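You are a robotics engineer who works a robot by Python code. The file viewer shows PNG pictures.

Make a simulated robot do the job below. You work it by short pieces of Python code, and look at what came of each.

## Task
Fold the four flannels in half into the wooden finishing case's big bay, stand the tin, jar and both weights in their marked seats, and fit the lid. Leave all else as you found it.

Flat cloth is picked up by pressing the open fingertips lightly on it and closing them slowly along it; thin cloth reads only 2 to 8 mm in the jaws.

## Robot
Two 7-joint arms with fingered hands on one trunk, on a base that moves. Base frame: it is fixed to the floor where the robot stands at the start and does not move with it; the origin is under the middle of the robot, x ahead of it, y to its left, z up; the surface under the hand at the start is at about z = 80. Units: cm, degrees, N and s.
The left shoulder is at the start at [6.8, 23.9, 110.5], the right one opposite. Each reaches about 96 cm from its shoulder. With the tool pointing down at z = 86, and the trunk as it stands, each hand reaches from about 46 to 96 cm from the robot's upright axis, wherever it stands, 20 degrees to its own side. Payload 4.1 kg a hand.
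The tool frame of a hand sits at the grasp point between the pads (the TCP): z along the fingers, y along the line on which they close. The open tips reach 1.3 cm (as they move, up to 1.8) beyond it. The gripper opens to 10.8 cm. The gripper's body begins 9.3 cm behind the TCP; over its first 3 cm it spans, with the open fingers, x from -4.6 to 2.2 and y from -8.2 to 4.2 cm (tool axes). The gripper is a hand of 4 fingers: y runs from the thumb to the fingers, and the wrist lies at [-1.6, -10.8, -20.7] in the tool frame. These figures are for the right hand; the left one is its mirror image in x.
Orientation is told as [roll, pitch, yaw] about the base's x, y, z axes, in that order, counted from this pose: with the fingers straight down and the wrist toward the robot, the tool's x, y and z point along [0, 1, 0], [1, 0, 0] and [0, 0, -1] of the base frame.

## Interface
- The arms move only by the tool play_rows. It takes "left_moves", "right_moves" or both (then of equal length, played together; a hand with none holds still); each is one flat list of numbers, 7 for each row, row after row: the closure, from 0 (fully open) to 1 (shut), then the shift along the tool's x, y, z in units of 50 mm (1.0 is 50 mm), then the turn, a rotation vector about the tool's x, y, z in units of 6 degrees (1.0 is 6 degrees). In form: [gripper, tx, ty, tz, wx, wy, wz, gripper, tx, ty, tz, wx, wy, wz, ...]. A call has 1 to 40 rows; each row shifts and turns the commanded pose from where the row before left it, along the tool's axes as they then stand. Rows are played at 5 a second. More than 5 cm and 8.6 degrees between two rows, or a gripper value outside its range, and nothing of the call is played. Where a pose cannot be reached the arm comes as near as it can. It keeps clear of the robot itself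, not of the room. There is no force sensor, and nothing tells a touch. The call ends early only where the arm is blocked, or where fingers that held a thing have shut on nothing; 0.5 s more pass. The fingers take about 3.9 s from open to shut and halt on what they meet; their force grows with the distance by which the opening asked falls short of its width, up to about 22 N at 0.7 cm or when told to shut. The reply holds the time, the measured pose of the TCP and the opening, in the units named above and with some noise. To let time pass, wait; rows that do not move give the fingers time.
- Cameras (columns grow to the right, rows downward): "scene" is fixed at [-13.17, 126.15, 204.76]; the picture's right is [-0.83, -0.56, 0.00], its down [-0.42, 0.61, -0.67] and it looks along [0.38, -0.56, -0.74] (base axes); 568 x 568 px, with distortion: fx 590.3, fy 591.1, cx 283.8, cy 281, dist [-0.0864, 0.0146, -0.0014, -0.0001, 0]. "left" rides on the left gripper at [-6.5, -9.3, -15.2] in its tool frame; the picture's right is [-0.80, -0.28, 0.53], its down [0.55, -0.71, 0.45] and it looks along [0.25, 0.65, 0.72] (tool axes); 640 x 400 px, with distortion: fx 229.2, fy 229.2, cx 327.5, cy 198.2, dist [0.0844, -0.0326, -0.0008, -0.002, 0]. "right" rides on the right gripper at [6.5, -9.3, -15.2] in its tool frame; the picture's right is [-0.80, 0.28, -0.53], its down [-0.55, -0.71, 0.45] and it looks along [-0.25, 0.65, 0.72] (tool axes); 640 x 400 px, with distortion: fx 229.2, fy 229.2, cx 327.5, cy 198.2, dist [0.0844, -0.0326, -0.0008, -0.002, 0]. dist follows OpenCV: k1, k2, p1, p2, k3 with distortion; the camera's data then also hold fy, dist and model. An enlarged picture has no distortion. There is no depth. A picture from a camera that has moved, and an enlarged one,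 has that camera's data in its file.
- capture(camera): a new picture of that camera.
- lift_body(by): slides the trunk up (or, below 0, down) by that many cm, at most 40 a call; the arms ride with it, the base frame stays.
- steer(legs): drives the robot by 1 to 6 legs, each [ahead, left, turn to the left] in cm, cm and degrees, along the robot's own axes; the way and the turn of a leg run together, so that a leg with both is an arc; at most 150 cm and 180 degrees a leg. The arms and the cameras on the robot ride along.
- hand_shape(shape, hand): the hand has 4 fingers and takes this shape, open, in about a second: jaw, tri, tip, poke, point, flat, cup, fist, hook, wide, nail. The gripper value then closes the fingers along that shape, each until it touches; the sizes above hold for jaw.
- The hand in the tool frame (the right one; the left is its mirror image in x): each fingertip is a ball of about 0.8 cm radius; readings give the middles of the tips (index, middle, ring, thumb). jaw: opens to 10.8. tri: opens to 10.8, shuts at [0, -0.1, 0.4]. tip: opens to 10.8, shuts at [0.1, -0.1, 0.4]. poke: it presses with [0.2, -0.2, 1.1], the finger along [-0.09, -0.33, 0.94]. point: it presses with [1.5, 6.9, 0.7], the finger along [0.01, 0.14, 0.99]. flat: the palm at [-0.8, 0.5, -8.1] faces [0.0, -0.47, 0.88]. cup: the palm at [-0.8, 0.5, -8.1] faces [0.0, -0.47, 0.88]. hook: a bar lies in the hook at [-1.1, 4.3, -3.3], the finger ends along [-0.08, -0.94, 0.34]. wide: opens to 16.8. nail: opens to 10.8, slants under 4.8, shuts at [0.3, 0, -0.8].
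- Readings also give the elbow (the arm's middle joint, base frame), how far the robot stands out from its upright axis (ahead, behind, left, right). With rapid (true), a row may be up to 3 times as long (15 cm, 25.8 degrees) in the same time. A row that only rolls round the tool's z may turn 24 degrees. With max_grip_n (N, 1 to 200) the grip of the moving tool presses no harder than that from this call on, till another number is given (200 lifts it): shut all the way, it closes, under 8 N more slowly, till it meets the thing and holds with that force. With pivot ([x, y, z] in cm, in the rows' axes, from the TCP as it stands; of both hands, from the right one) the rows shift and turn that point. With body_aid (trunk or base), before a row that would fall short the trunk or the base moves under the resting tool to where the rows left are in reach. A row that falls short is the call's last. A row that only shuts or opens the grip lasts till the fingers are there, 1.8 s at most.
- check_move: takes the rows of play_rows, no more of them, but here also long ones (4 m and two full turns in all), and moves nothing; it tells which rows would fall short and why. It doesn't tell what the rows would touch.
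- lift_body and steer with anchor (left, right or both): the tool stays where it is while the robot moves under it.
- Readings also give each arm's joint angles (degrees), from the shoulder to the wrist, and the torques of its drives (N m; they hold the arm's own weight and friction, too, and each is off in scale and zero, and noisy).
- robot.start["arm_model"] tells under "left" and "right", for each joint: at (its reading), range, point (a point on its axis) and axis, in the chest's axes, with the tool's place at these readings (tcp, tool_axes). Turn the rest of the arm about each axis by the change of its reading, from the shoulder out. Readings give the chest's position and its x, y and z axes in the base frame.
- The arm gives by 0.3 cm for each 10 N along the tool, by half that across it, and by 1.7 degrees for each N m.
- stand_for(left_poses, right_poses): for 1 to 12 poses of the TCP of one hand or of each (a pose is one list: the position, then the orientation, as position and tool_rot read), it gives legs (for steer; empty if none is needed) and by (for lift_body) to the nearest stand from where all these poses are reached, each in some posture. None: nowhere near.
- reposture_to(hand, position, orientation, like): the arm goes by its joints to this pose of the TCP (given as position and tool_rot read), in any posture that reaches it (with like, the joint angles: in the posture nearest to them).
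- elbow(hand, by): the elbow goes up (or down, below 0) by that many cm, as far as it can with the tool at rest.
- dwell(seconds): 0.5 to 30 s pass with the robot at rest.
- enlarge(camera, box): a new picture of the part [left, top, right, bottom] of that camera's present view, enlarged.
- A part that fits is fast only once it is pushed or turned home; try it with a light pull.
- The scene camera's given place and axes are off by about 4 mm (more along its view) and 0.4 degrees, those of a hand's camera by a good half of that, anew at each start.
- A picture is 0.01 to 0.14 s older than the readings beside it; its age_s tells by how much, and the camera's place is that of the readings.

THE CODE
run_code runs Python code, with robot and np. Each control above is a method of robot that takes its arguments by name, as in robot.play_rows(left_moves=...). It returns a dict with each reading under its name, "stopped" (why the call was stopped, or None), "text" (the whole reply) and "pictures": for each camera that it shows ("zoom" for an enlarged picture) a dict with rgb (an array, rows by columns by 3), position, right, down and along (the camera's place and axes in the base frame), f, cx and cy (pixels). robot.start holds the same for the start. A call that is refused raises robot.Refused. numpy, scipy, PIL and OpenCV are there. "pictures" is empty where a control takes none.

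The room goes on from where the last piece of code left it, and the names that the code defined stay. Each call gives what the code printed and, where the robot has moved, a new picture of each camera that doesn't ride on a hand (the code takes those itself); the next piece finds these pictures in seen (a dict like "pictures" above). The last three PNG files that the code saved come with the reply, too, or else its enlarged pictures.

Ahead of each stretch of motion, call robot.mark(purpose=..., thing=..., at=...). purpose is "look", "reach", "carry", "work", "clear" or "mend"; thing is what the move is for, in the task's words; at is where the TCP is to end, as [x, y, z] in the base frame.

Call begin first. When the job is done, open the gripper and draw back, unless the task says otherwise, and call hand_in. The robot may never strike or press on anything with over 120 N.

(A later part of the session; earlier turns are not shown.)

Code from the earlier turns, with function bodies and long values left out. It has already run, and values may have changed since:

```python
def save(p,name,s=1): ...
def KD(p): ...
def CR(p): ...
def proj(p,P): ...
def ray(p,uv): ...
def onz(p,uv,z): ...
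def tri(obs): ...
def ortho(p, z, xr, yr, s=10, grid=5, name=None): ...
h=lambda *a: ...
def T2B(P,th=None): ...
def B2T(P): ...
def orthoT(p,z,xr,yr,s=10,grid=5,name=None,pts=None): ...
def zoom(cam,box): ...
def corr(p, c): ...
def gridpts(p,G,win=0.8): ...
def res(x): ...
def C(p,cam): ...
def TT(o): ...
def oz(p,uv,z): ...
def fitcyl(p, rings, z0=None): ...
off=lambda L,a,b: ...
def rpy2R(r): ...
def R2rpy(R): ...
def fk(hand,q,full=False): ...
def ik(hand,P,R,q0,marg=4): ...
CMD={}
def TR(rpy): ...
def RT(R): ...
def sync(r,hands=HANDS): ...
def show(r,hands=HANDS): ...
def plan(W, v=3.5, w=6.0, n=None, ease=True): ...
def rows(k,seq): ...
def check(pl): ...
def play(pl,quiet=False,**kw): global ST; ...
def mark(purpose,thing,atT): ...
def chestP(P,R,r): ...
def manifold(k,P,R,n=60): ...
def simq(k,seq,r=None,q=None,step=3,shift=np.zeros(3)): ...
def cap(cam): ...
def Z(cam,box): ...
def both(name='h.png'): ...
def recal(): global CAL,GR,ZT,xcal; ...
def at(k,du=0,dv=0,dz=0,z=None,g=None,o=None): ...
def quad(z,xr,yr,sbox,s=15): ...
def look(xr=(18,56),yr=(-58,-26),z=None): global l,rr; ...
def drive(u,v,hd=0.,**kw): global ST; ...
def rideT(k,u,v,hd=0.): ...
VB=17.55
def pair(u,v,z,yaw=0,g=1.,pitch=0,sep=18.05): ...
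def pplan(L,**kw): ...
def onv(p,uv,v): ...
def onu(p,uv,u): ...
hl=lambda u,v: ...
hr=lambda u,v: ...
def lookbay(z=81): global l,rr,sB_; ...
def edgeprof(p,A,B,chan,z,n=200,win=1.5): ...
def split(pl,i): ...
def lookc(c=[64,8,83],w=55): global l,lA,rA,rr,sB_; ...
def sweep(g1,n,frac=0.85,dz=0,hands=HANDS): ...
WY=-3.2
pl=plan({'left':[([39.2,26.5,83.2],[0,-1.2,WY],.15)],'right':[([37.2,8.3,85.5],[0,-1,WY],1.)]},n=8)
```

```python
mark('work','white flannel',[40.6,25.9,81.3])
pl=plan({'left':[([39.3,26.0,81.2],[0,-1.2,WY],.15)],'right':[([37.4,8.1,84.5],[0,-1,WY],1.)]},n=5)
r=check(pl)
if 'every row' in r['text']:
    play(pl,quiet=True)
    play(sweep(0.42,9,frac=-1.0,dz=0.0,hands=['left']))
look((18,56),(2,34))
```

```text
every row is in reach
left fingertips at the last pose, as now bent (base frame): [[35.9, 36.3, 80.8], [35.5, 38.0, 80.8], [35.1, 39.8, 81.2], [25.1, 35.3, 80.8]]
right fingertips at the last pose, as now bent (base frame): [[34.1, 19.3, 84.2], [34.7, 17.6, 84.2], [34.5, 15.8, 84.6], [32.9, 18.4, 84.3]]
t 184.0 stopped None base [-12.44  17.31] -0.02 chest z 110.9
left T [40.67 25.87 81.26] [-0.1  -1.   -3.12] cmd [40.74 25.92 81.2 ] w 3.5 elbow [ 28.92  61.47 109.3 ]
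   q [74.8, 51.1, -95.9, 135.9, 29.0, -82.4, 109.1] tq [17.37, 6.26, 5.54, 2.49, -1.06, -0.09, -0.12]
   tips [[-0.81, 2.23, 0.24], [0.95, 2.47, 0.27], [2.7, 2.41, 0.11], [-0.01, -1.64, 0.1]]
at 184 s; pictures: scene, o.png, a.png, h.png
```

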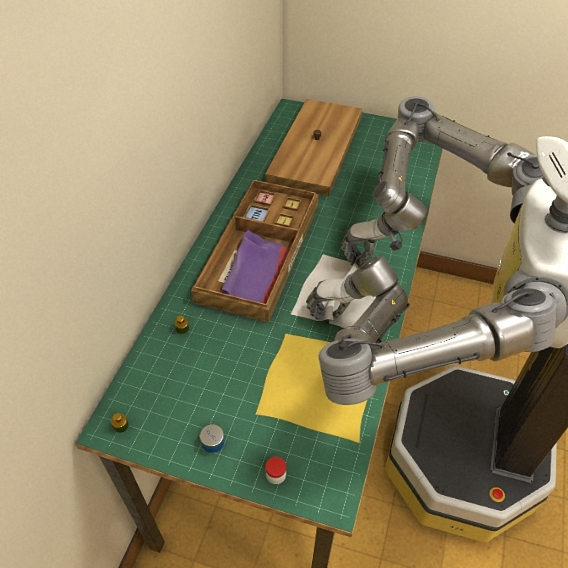

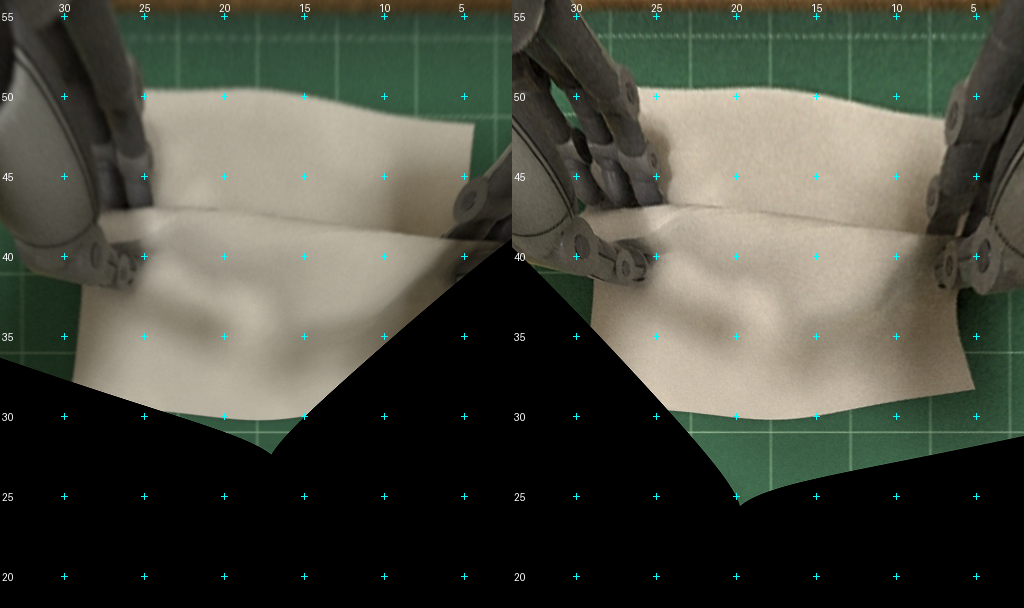

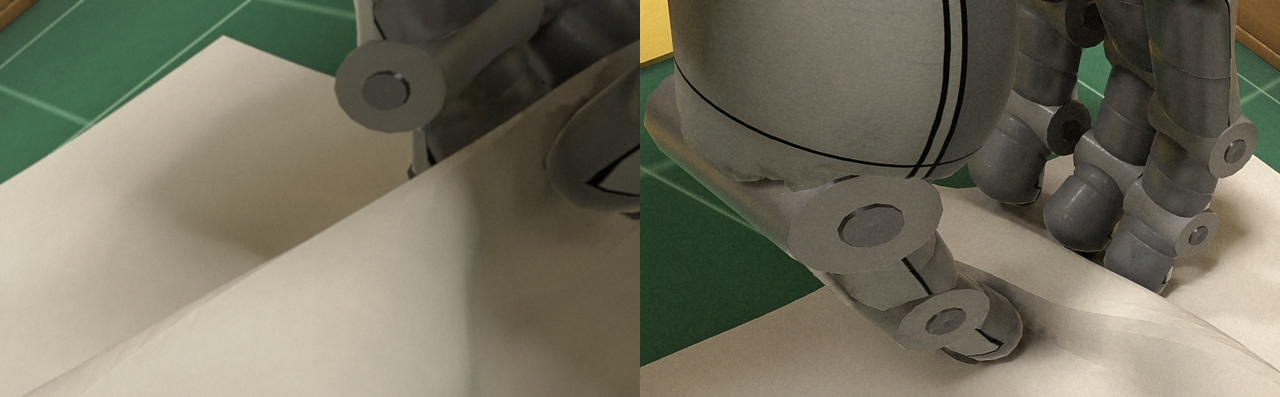

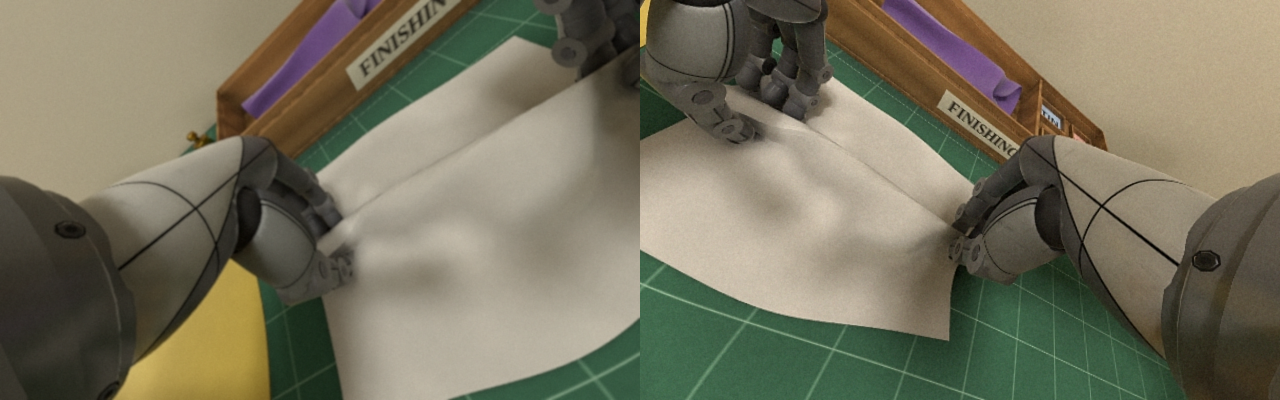

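```python
CMD['left'][2]=0.62
play(sweep(1.0,9,frac=0.0,dz=0.25,hands=['left']))
look((18,56),(2,34))
```

```text
t 186.6 stopped None base [-12.45  17.32] -0.02 chest z 110.9
left T [40.68 25.86 81.48] [-0.1  -1.   -3.12] cmd [40.74 25.92 81.45] w 1.09 elbow [ 28.92  61.47 109.4 ]
   q [75.0, 51.1, -95.7, 136.0, 29.4, -82.6, 109.0] tq [17.65, 5.82, 5.52, 2.33, -1.05, -0.05, -0.16]
   tips [[-0.79, 1.31, 0.46], [0.94, 1.29, 0.38], [2.74, 1.07, 0.06], [-0.23, -0.16, -0.09]]
at 187 s; pictures: scene, o.png, a.png, h.png
```

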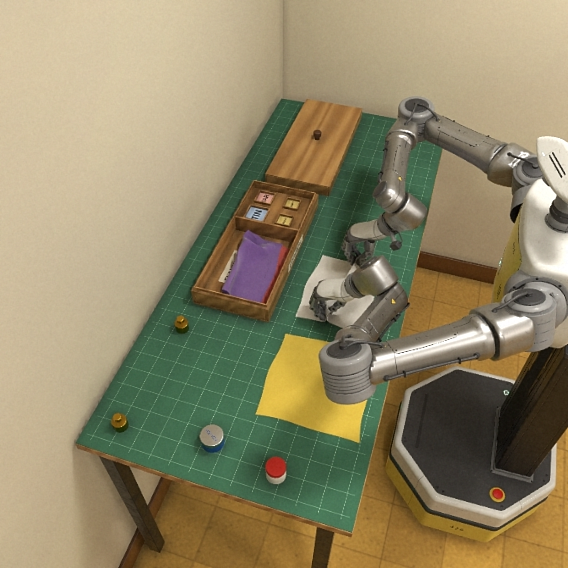

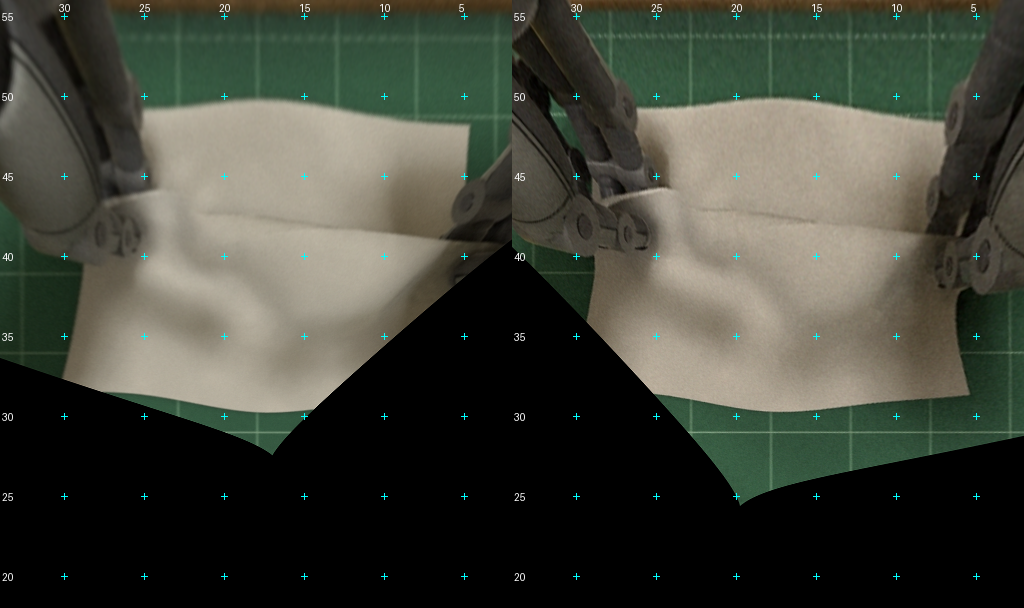

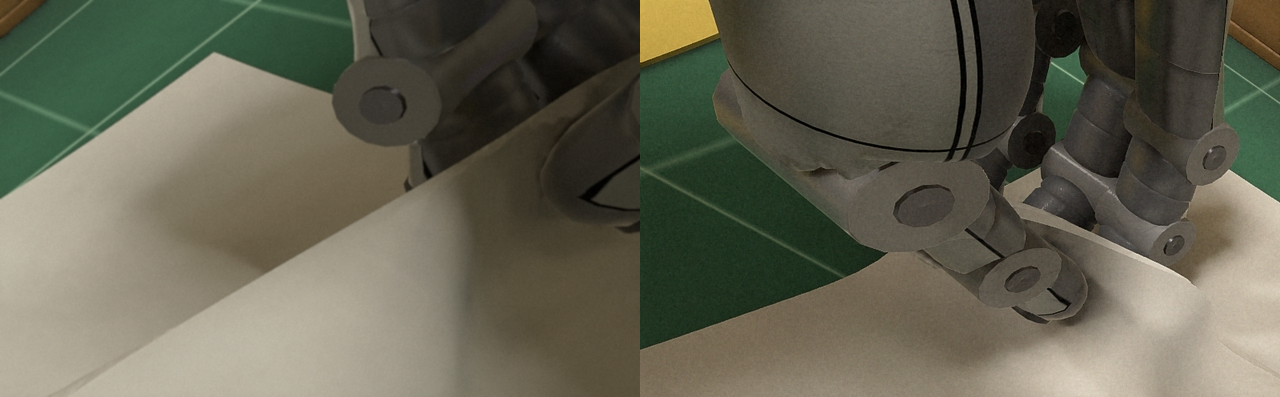

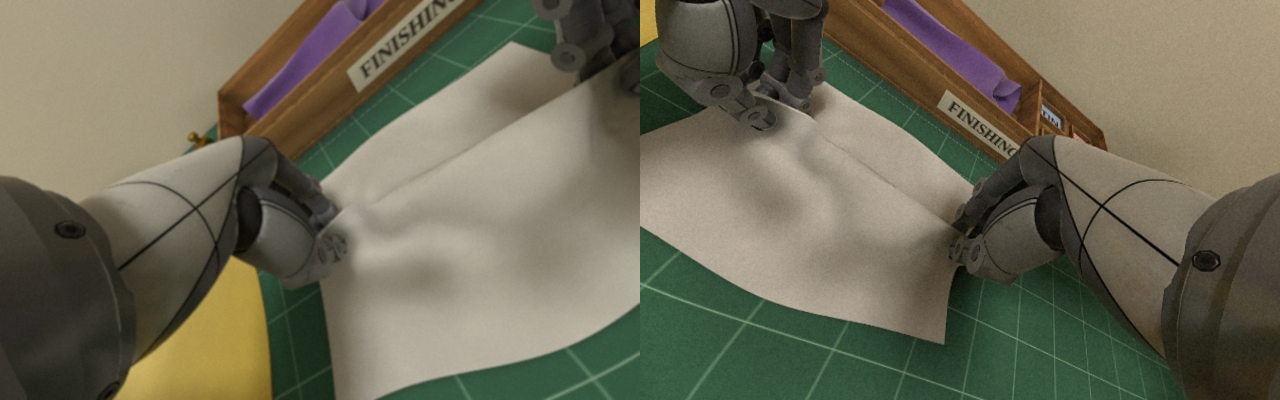

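```python
mark('carry','white flannel',[53.5,VB,100.5])
S_=18.2
a=pair(45,17.3,95,-2,sep=S_);b=pair(49.5,VB,99.8,sep=S_);c=pair(54,VB,101,sep=S_)
pl=plan({'left':[([41.2,26.0,86.5],[0,-1,WY],1.),a['left'],b['left'],c['left']],'right':[([39,7.9,87.3],[0,-1,WY],1.),a['right'],b['right'],c['right']]},v=2.0)
r=check(pl)
if 'every row' in r['text']: play(pl)
l,rr=both();sH=Z('scene',[225,185,345,305]);save(sH,'a.png',2)
```

```text
every row is in reach
left fingertips at the last pose, as now bent (base frame): [[45.8, 40.3, 100.7], [45.3, 42.0, 100.7], [44.5, 43.6, 101.0], [44.2, 40.4, 101.2]]
right fingertips at the last pose, as now bent (base frame): [[49.8, 24.3, 100.7], [50.5, 22.7, 100.7], [50.4, 20.9, 101.1], [48.7, 23.4, 100.9]]
t 190.5 stopped None base [-12.45  17.32] -0.02 chest z 110.93
left T [ 53.9   26.7  101.12] [0.   0.   0.08] cmd [ 54.    26.65 101.  ] w 0.45 elbow [ 28.73  59.75 122.3 ]
   q [94.5, 54.9, -81.1, 117.0, 63.7, -77.6, 87.4] tq [20.22, 6.04, 6.85, -0.7, -1.17, 0.15, -0.12]
   tips [[-0.9, 1.29, 0.51], [0.89, 1.2, 0.53], [2.68, 0.56, 0.12], [-0.16, -0.15, -0.04]]
right T [ 53.87   8.64 101.12] [ 0.1  -0.3  -0.12] cmd [ 54.     8.45 101.  ] w 0.28 elbow [ 29.75 -23.76 120.3 ]
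   q [90.7, 51.5, -66.8, 95.2, -112.6, 81.1, -116.0] tq [20.81, 7.22, 10.07, -3.28, -0.03, -0.25, -0.21]
   tips [[0.83, 0.77, 0.41], [-0.97, 0.97, 0.36], [-2.7, 0.46, 0.01], [0.19, -0.59, 0.19]]
at 191 s; pictures: scene, h.png, a.png
```

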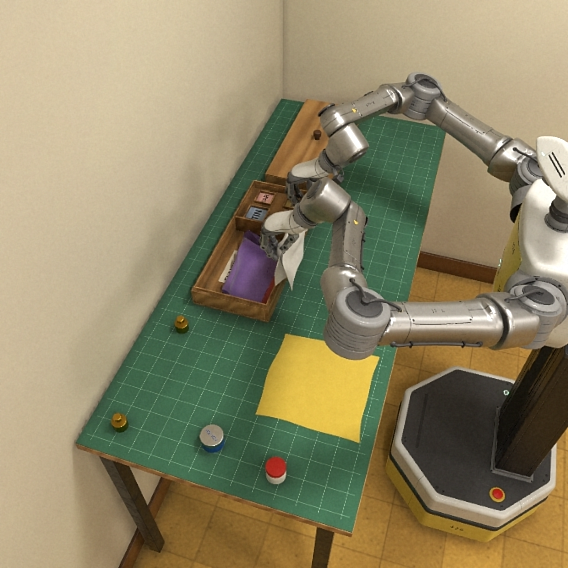

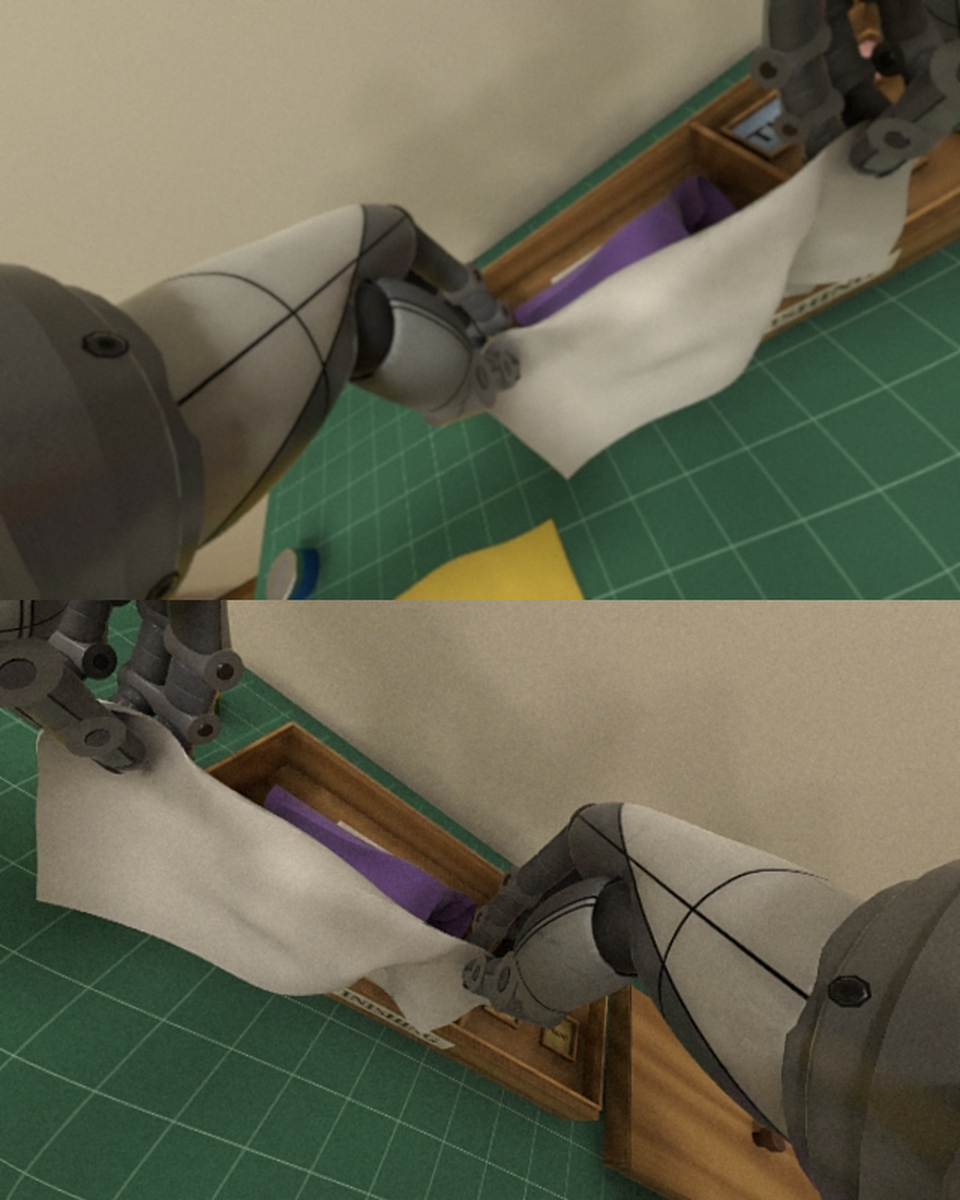

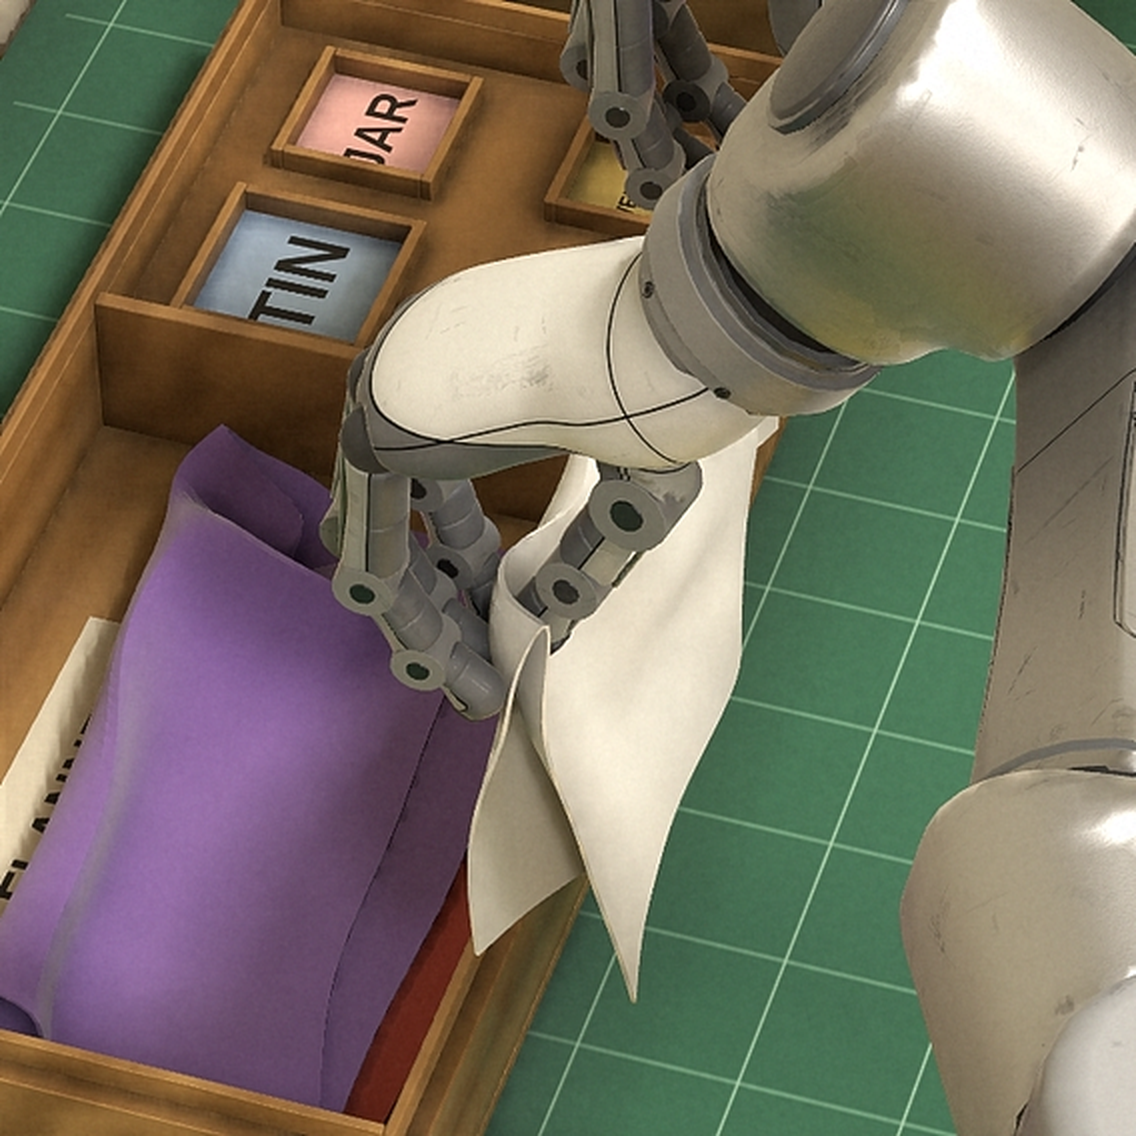

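```python
print('nearL',TT([(sH,h(634,1001)),(l,hl(568,479)),(rr,hr(38,899))]))
for v_ in (29.5,30,30.5,31,32): print(v_,onv(sH,[h(478,955),h(545,625)],v_))
print('nearR',TT([(l,hl(887,276)),(rr,hr(423,1036))]))
print('crestL',TT([(sH,h(545,625)),(rr,hr(42,730))]))
rA=Z('right',[140,190,380,330]);save(rA,'a.png',2)
lA=Z('left',[440,60,640,260]);save(lA,'b.png',2)
```

```text
nearL (array([50.25, 29.21, 89.95]), [0.07, 0.02, 0.09])
29.5 [[ 54.58  29.5   90.62]
 [ 52.67  29.5  104.04]]
30 [[ 54.41  30.    91.22]
 [ 52.51  30.   104.57]]
30.5 [[ 54.24  30.5   91.82]
 [ 52.35  30.5  105.1 ]]
31 [[ 54.07  31.    92.42]
 [ 52.19  31.   105.63]]
32 [[ 53.73  32.    93.62]
 [ 51.87  32.   106.69]]
nearR (array([52.58,  7.08, 90.46]), [0.21, 0.21])
crestL (array([ 52.95,  27.49, 101.71]), [0.41, 0.41])
at 191 s; pictures: a.png, b.png
```

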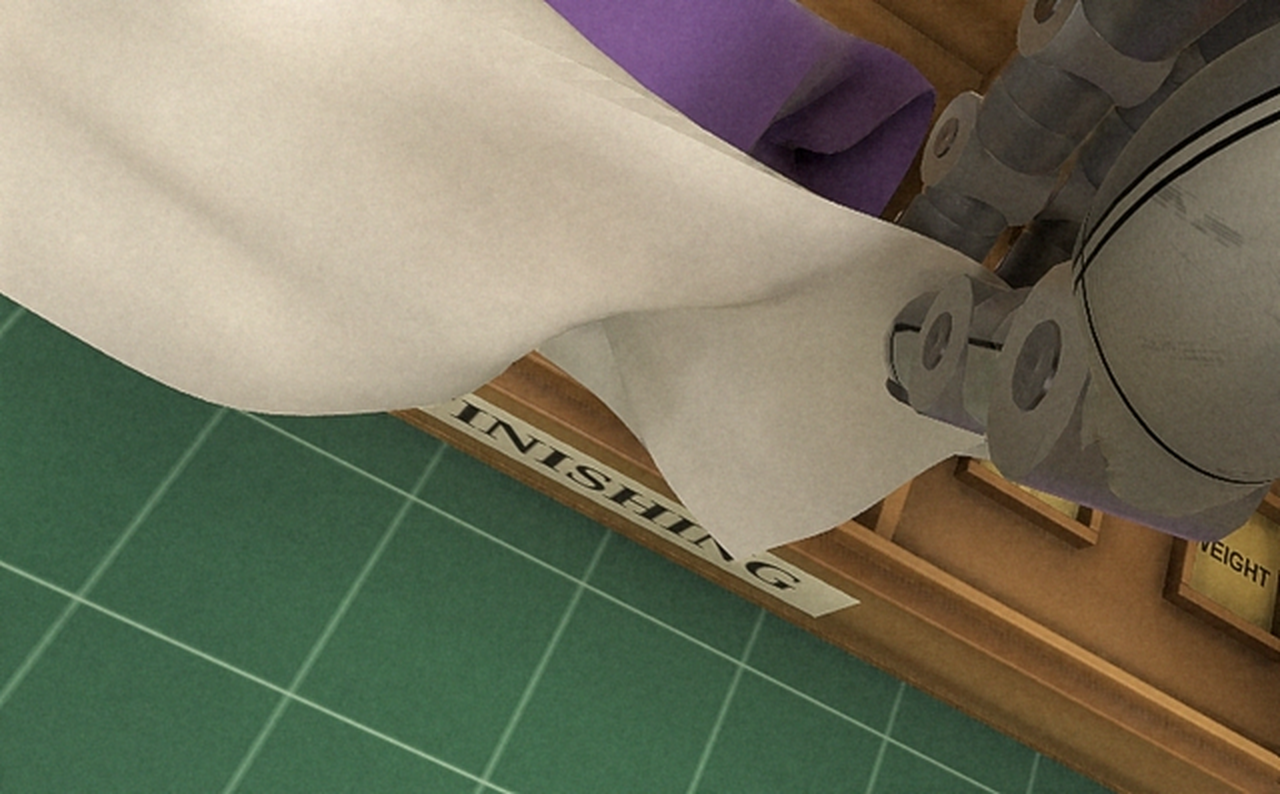

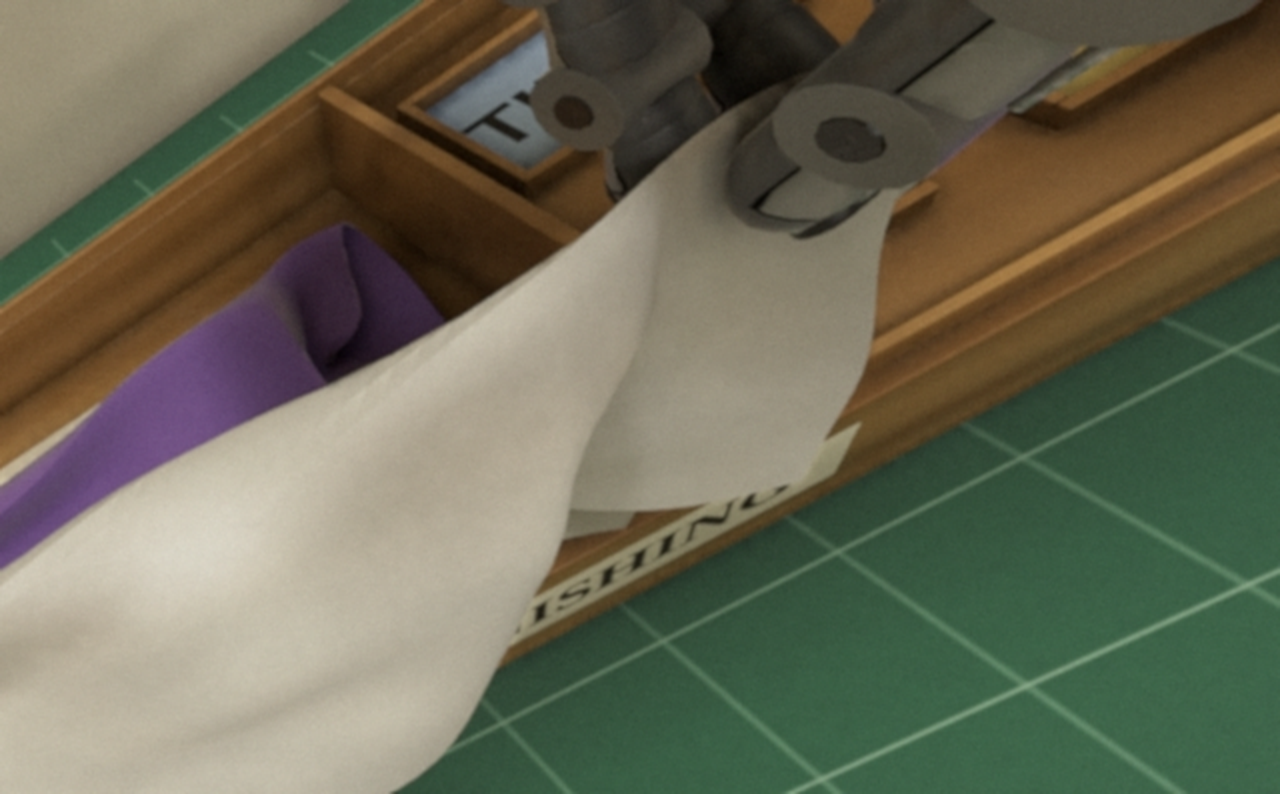

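```python
S_=19.2;v=17.3
mark('carry','white flannel',[75.5,v,98])
pl=pplan([pair(63,v,101.5,pitch=-8,sep=18.7),pair(72,v,101,pitch=-17,sep=19.1),pair(75.5,v,98,pitch=-20,sep=S_)],v=2.4)
r=check(pl)
if 'every row' in r['text']: play(pl)
l,rr=both();sH=Z('scene',[175,190,295,310]);save(sH,'a.png',2)
```

```text
every row is in reach
left fingertips at the last pose, as now bent (base frame): [[66.5, 46.4, 98.1], [66.0, 48.2, 98.1], [64.6, 49.6, 98.2], [64.8, 46.7, 98.0]]
right fingertips at the last pose, as now bent (base frame): [[70.8, 29.6, 98.0], [71.5, 28.0, 98.1], [71.3, 26.1, 98.3], [69.6, 28.7, 97.7]]
t 194.5 stopped None base [-12.45  17.32] -0.02 chest z 111.05
left T [75.43 26.9  98.05] [  0.1  -20.    -0.32] cmd [75.5 26.9 98. ] w 0.39 elbow [ 33.19  52.52 115.  ]
   q [87.0, 39.9, -85.3, 79.2, 38.3, -55.0, 80.5] tq [25.23, 8.34, 6.83, -0.18, -1.07, 0.08, -0.12]
   tips [[-0.9, 1.29, 0.51], [0.99, 1.16, 0.56], [2.68, 0.56, 0.12], [-0.18, -0.25, 0.11]]
right T [75.35  7.91 98.11] [ -0.   -19.9   -0.02] cmd [75.5  7.7 98. ] w 0.28 elbow [ 33.37 -16.68 115.7 ]
   q [87.3, 38.3, -69.3, 61.6, -131.2, 54.0, -126.5] tq [24.41, 10.2, 9.39, -1.4, -0.32, -0.32, -0.06]
   tips [[0.83, 0.77, 0.41], [-0.97, 0.97, 0.36], [-2.7, 0.46, 0.01], [0.19, -0.59, 0.19]]
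at 195 s; pictures: scene, h.png, a.png
```

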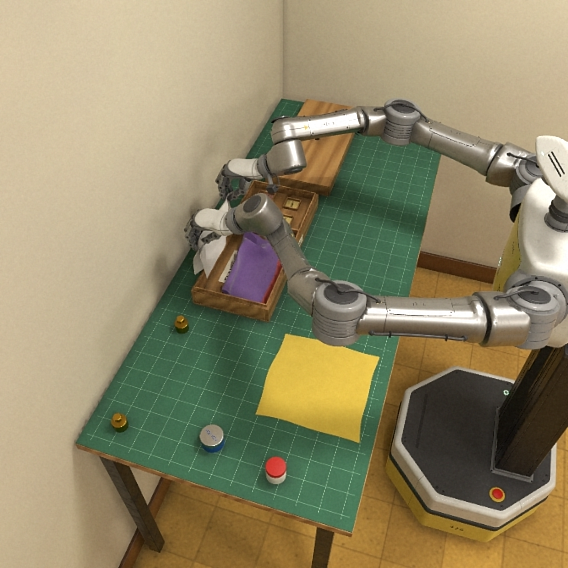

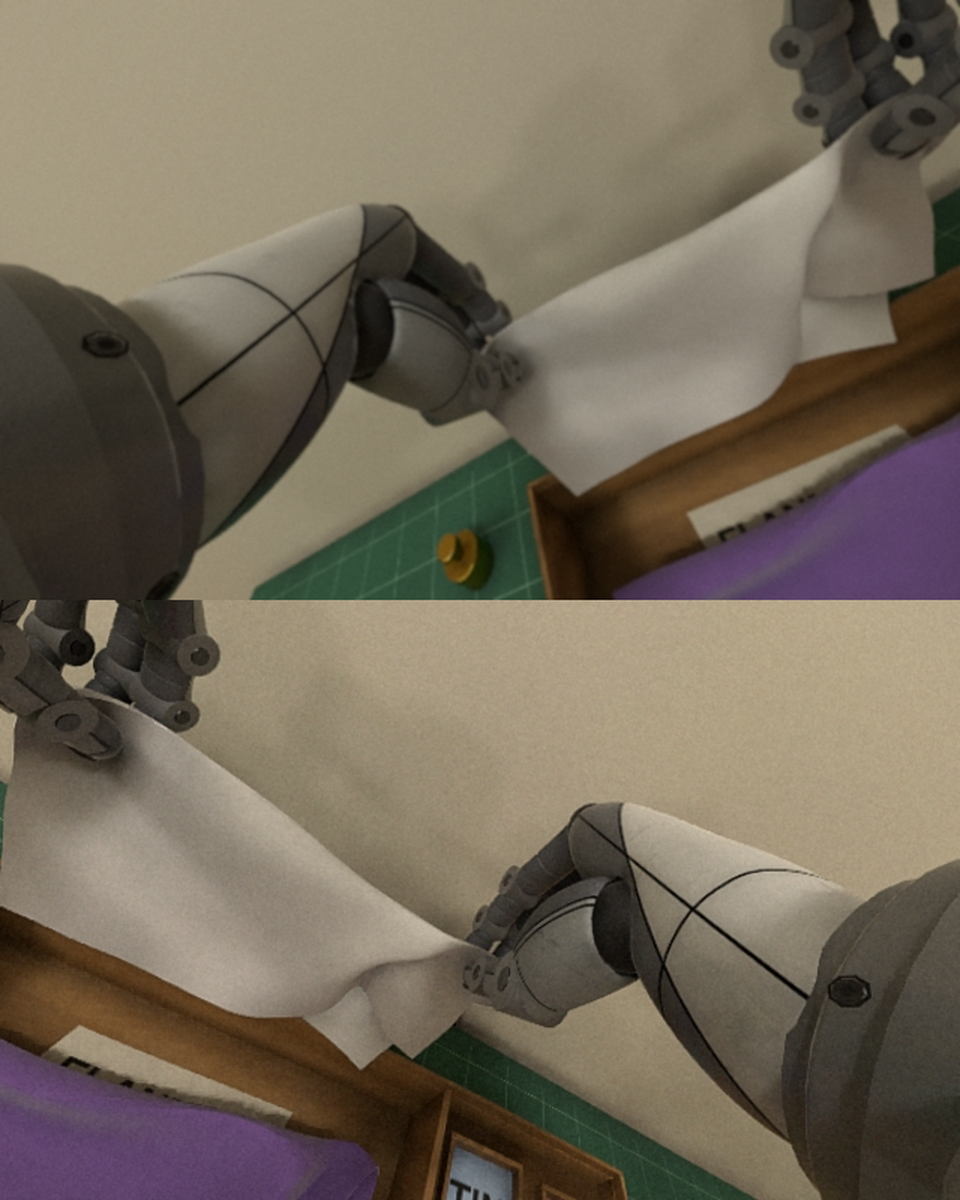

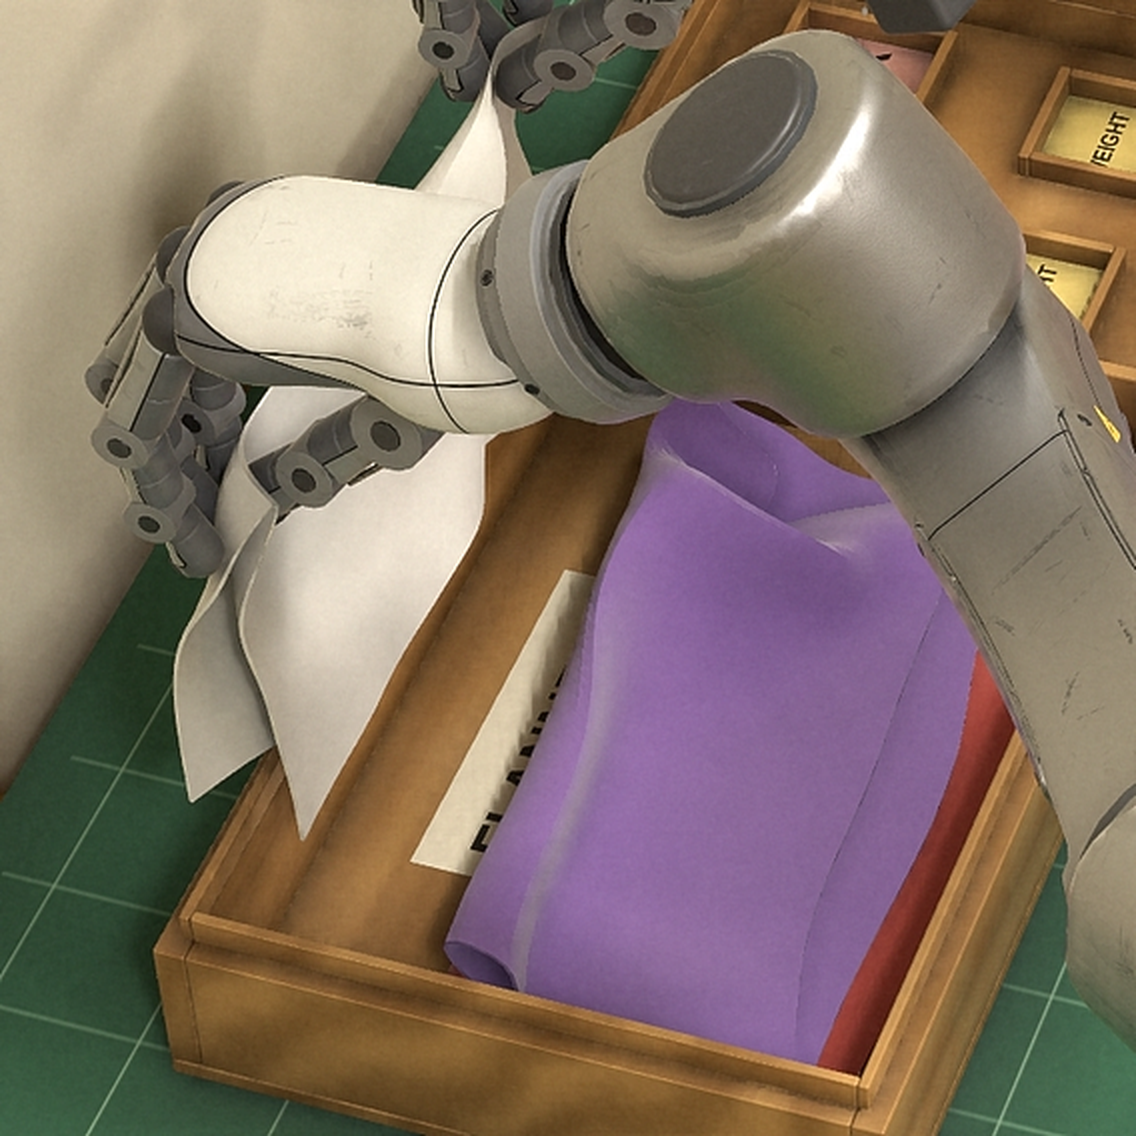

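```python
print('nearL',TT([(sH,h(304,840)),(l,hl(578,496))]))
for v_ in (28,29,30): print(v_,onv(sH,[h(192,802)],v_))
print('nearR',TT([(l,hl(934,277)),(rr,hr(413,1059))]))
print('farR',TT([(l,hl(896,343)),(rr,hr(361,1070))]))
print('belly',TT([(l,hl(775,398)),(rr,hr(275,1017))]))
rA=Z('right',[140,190,380,330]);save(rA,'a.png',2)
lA=Z('left',[460,60,640,280]);save(lA,'b.png',2)
```

```text
nearL (array([74.43, 29.13, 86.3 ]), [0.02, 0.02])
28 [[78.51 28.   85.37]]
29 [[77.93 29.   86.6 ]]
30 [[77.35 30.   87.83]]
nearR (array([75.89,  6.58, 87.78]), [0.02, 0.02])
farR (array([75.91,  8.76, 84.09]), [0.03, 0.03])
belly (array([75.93, 15.6 , 84.84]), [0.32, 0.32])
at 195 s; pictures: a.png, b.png
```

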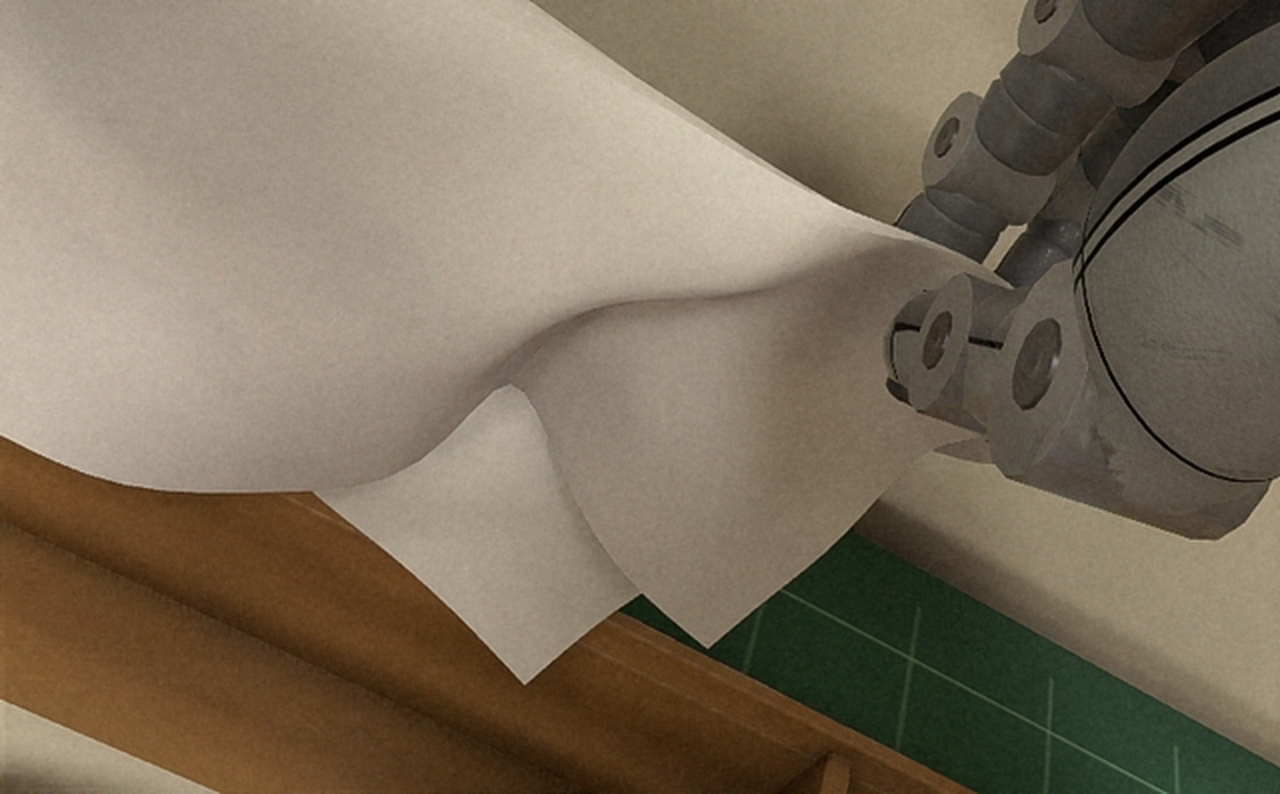

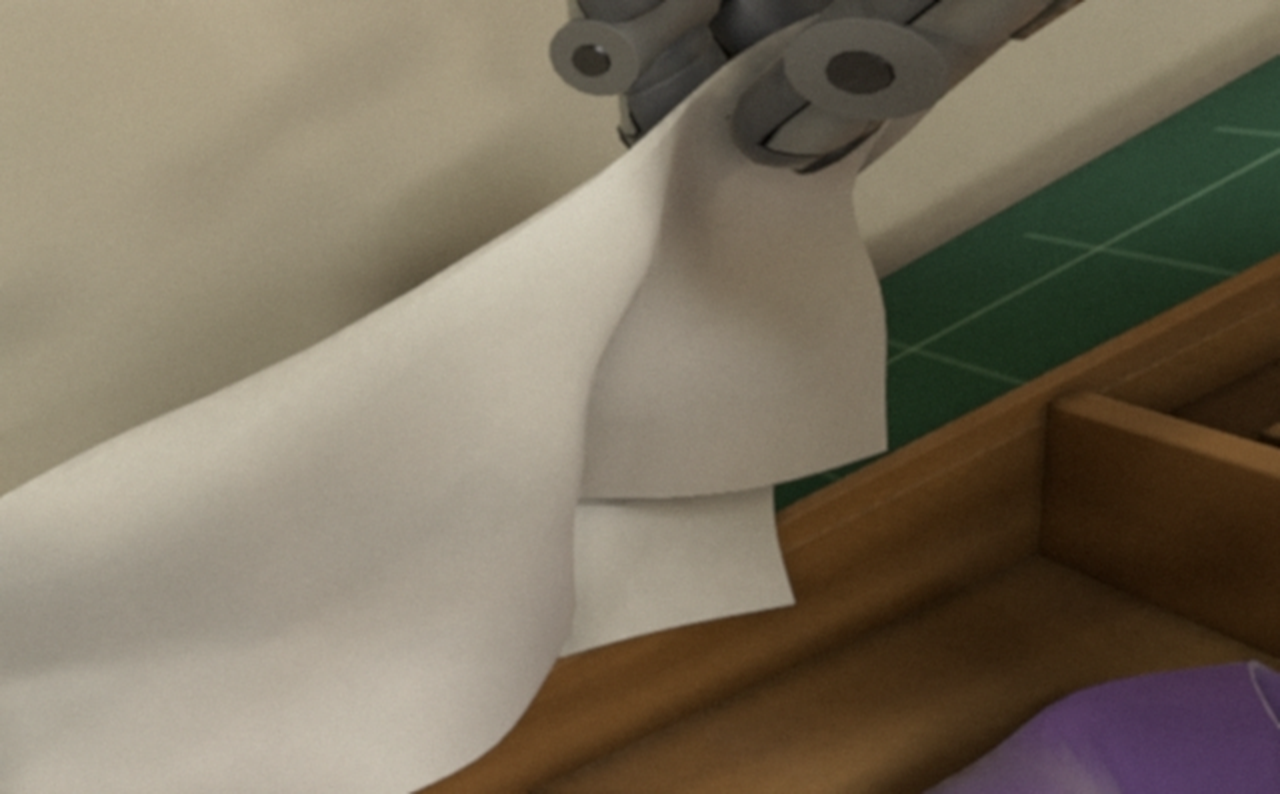

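```python
print('crestL',TT([(sH,h(275,505)),(rr,hr(16,722))]))
print('side R',TT([(lA,h(855,178)),(rA,h(935,450))]))
for u_ in (75.5,76,76.5):
    print(u_,onu(l,[hl(560,297),hl(620,270),hl(690,232),hl(760,190),hl(830,145)],u_)[:,1:].ravel())
    print(u_,onu(rr,[hr(170,728),hr(240,780),hr(320,850),hr(390,910),hr(450,938)],u_)[:,1:].ravel())
print('notch',TT([(rA,h(512,384)),(lA,h(578,500))]))
lA2=Z('right',[0,20,130,130]);save(lA2,'a.png',2)
```

```text
crestL (array([74.32, 27.7 , 98.  ]), [0.47, 0.47])
side R (array([76.7 ,  5.99, 94.26]), [0.02, 0.02])
75.5 [22.05 99.61 19.13 99.03 15.89 98.73 12.96 98.62 10.27 98.64]
75.5 [ 24.11 100.01  21.44  99.73  17.71  98.84  13.7   97.97  10.42  98.45]
76 [22.1  99.27 19.08 98.67 15.73 98.35 12.68 98.25  9.9  98.26]
76 [24.47 99.68 21.7  99.38 17.83 98.47 13.68 97.57 10.28 98.07]
76.5 [22.16 98.93 19.02 98.31 15.56 97.98 12.41 97.87  9.53 97.89]
76.5 [24.82 99.35 21.96 99.04 17.96 98.1  13.66 97.17 10.15 97.68]
notch (array([75.83, 12.56, 91.45]), [0.16, 0.16])
at 195 s; pictures: a.png
```

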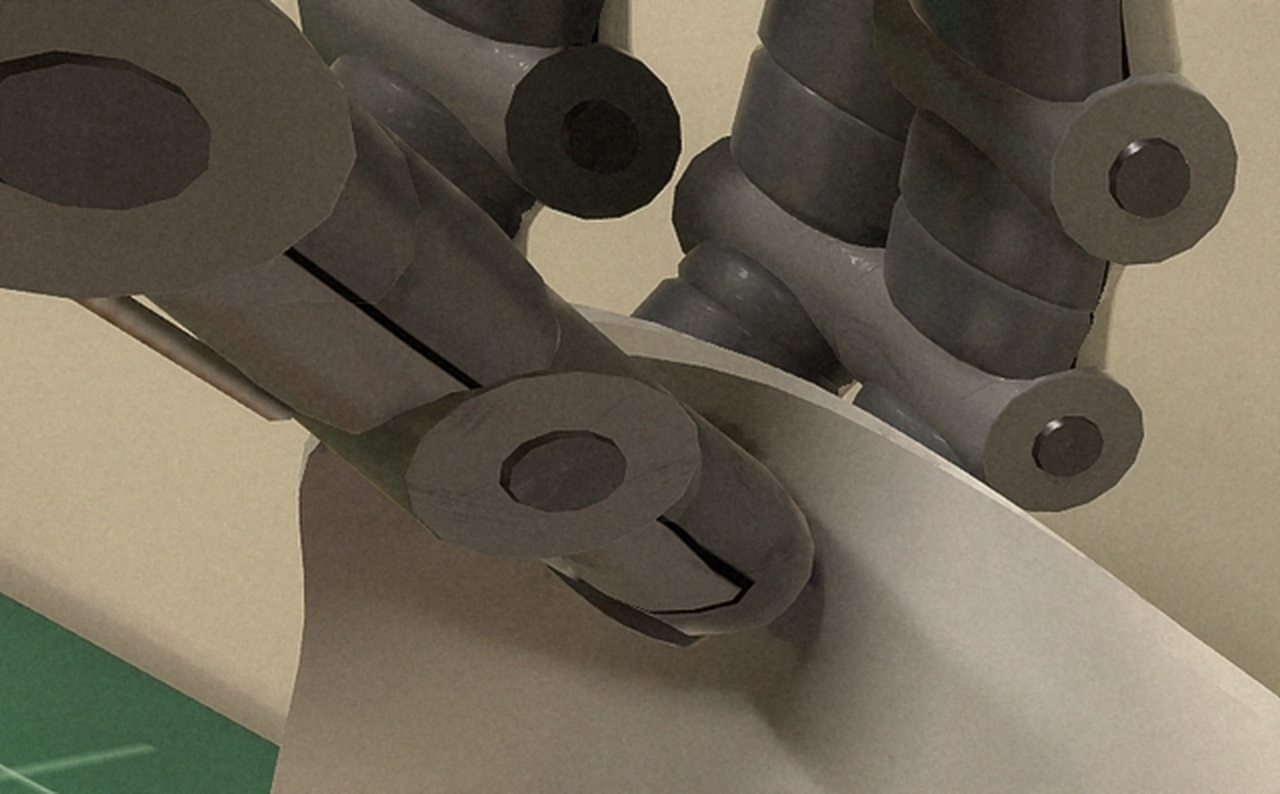

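```python
v=17.1
mark('carry','white flannel',[61.5,v,86.8])
pl=pplan([pair(74.6,v,94.6,pitch=-20,sep=S_),pair(71.5,v,92.8,pitch=-20,sep=S_),pair(67.5,v,90.8,pitch=-19,sep=S_),pair(64,v,88.7,pitch=-17,sep=S_),pair(61.5,v,86.8,pitch=-14,sep=S_)],v=1.3)
r=check(pl)
if 'every row' in r['text']: play(pl)
lookbay(83)
```

```text
every row is in reach
left fingertips at the last pose, as now bent (base frame): [[53.1, 42.3, 86.7], [52.5, 44.0, 86.7], [51.2, 45.5, 86.9], [51.4, 42.6, 86.7]]
right fingertips at the last pose, as now bent (base frame): [[57.4, 25.5, 86.7], [58.1, 23.8, 86.7], [57.9, 22.0, 87.0], [56.2, 24.5, 86.5]]
t 199.3 stopped None base [-12.44  17.31] -0.02 chest z 110.96
left T [61.43 26.69 86.81] [  0.1  -14.    -0.02] cmd [61.5 26.7 86.8] w 0.39 elbow [ 30.68  58.56 110.  ]
   q [77.1, 46.8, -88.0, 106.1, 27.5, -68.2, 95.7] tq [22.19, 7.68, 7.08, 0.74, -1.01, -0.1, -0.2]
   tips [[-0.9, 1.29, 0.51], [0.99, 1.16, 0.56], [2.68, 0.56, 0.12], [-0.18, -0.25, 0.11]]
right T [61.32  7.67 86.86] [ -0.1  -13.9    0.08] cmd [61.5  7.5 86.8] w 0.28 elbow [ 30.84 -23.24 111.5 ]
   q [78.2, 46.4, -72.5, 93.0, -140.2, 66.2, -106.3] tq [22.74, 9.19, 9.86, -1.3, -0.46, 0.09, -0.2]
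   tips [[0.83, 0.77, 0.41], [-0.97, 0.97, 0.36], [-2.7, 0.46, 0.01], [0.19, -0.59, 0.19]]
at 199 s; pictures: scene, h.png, a.png, o.png
```

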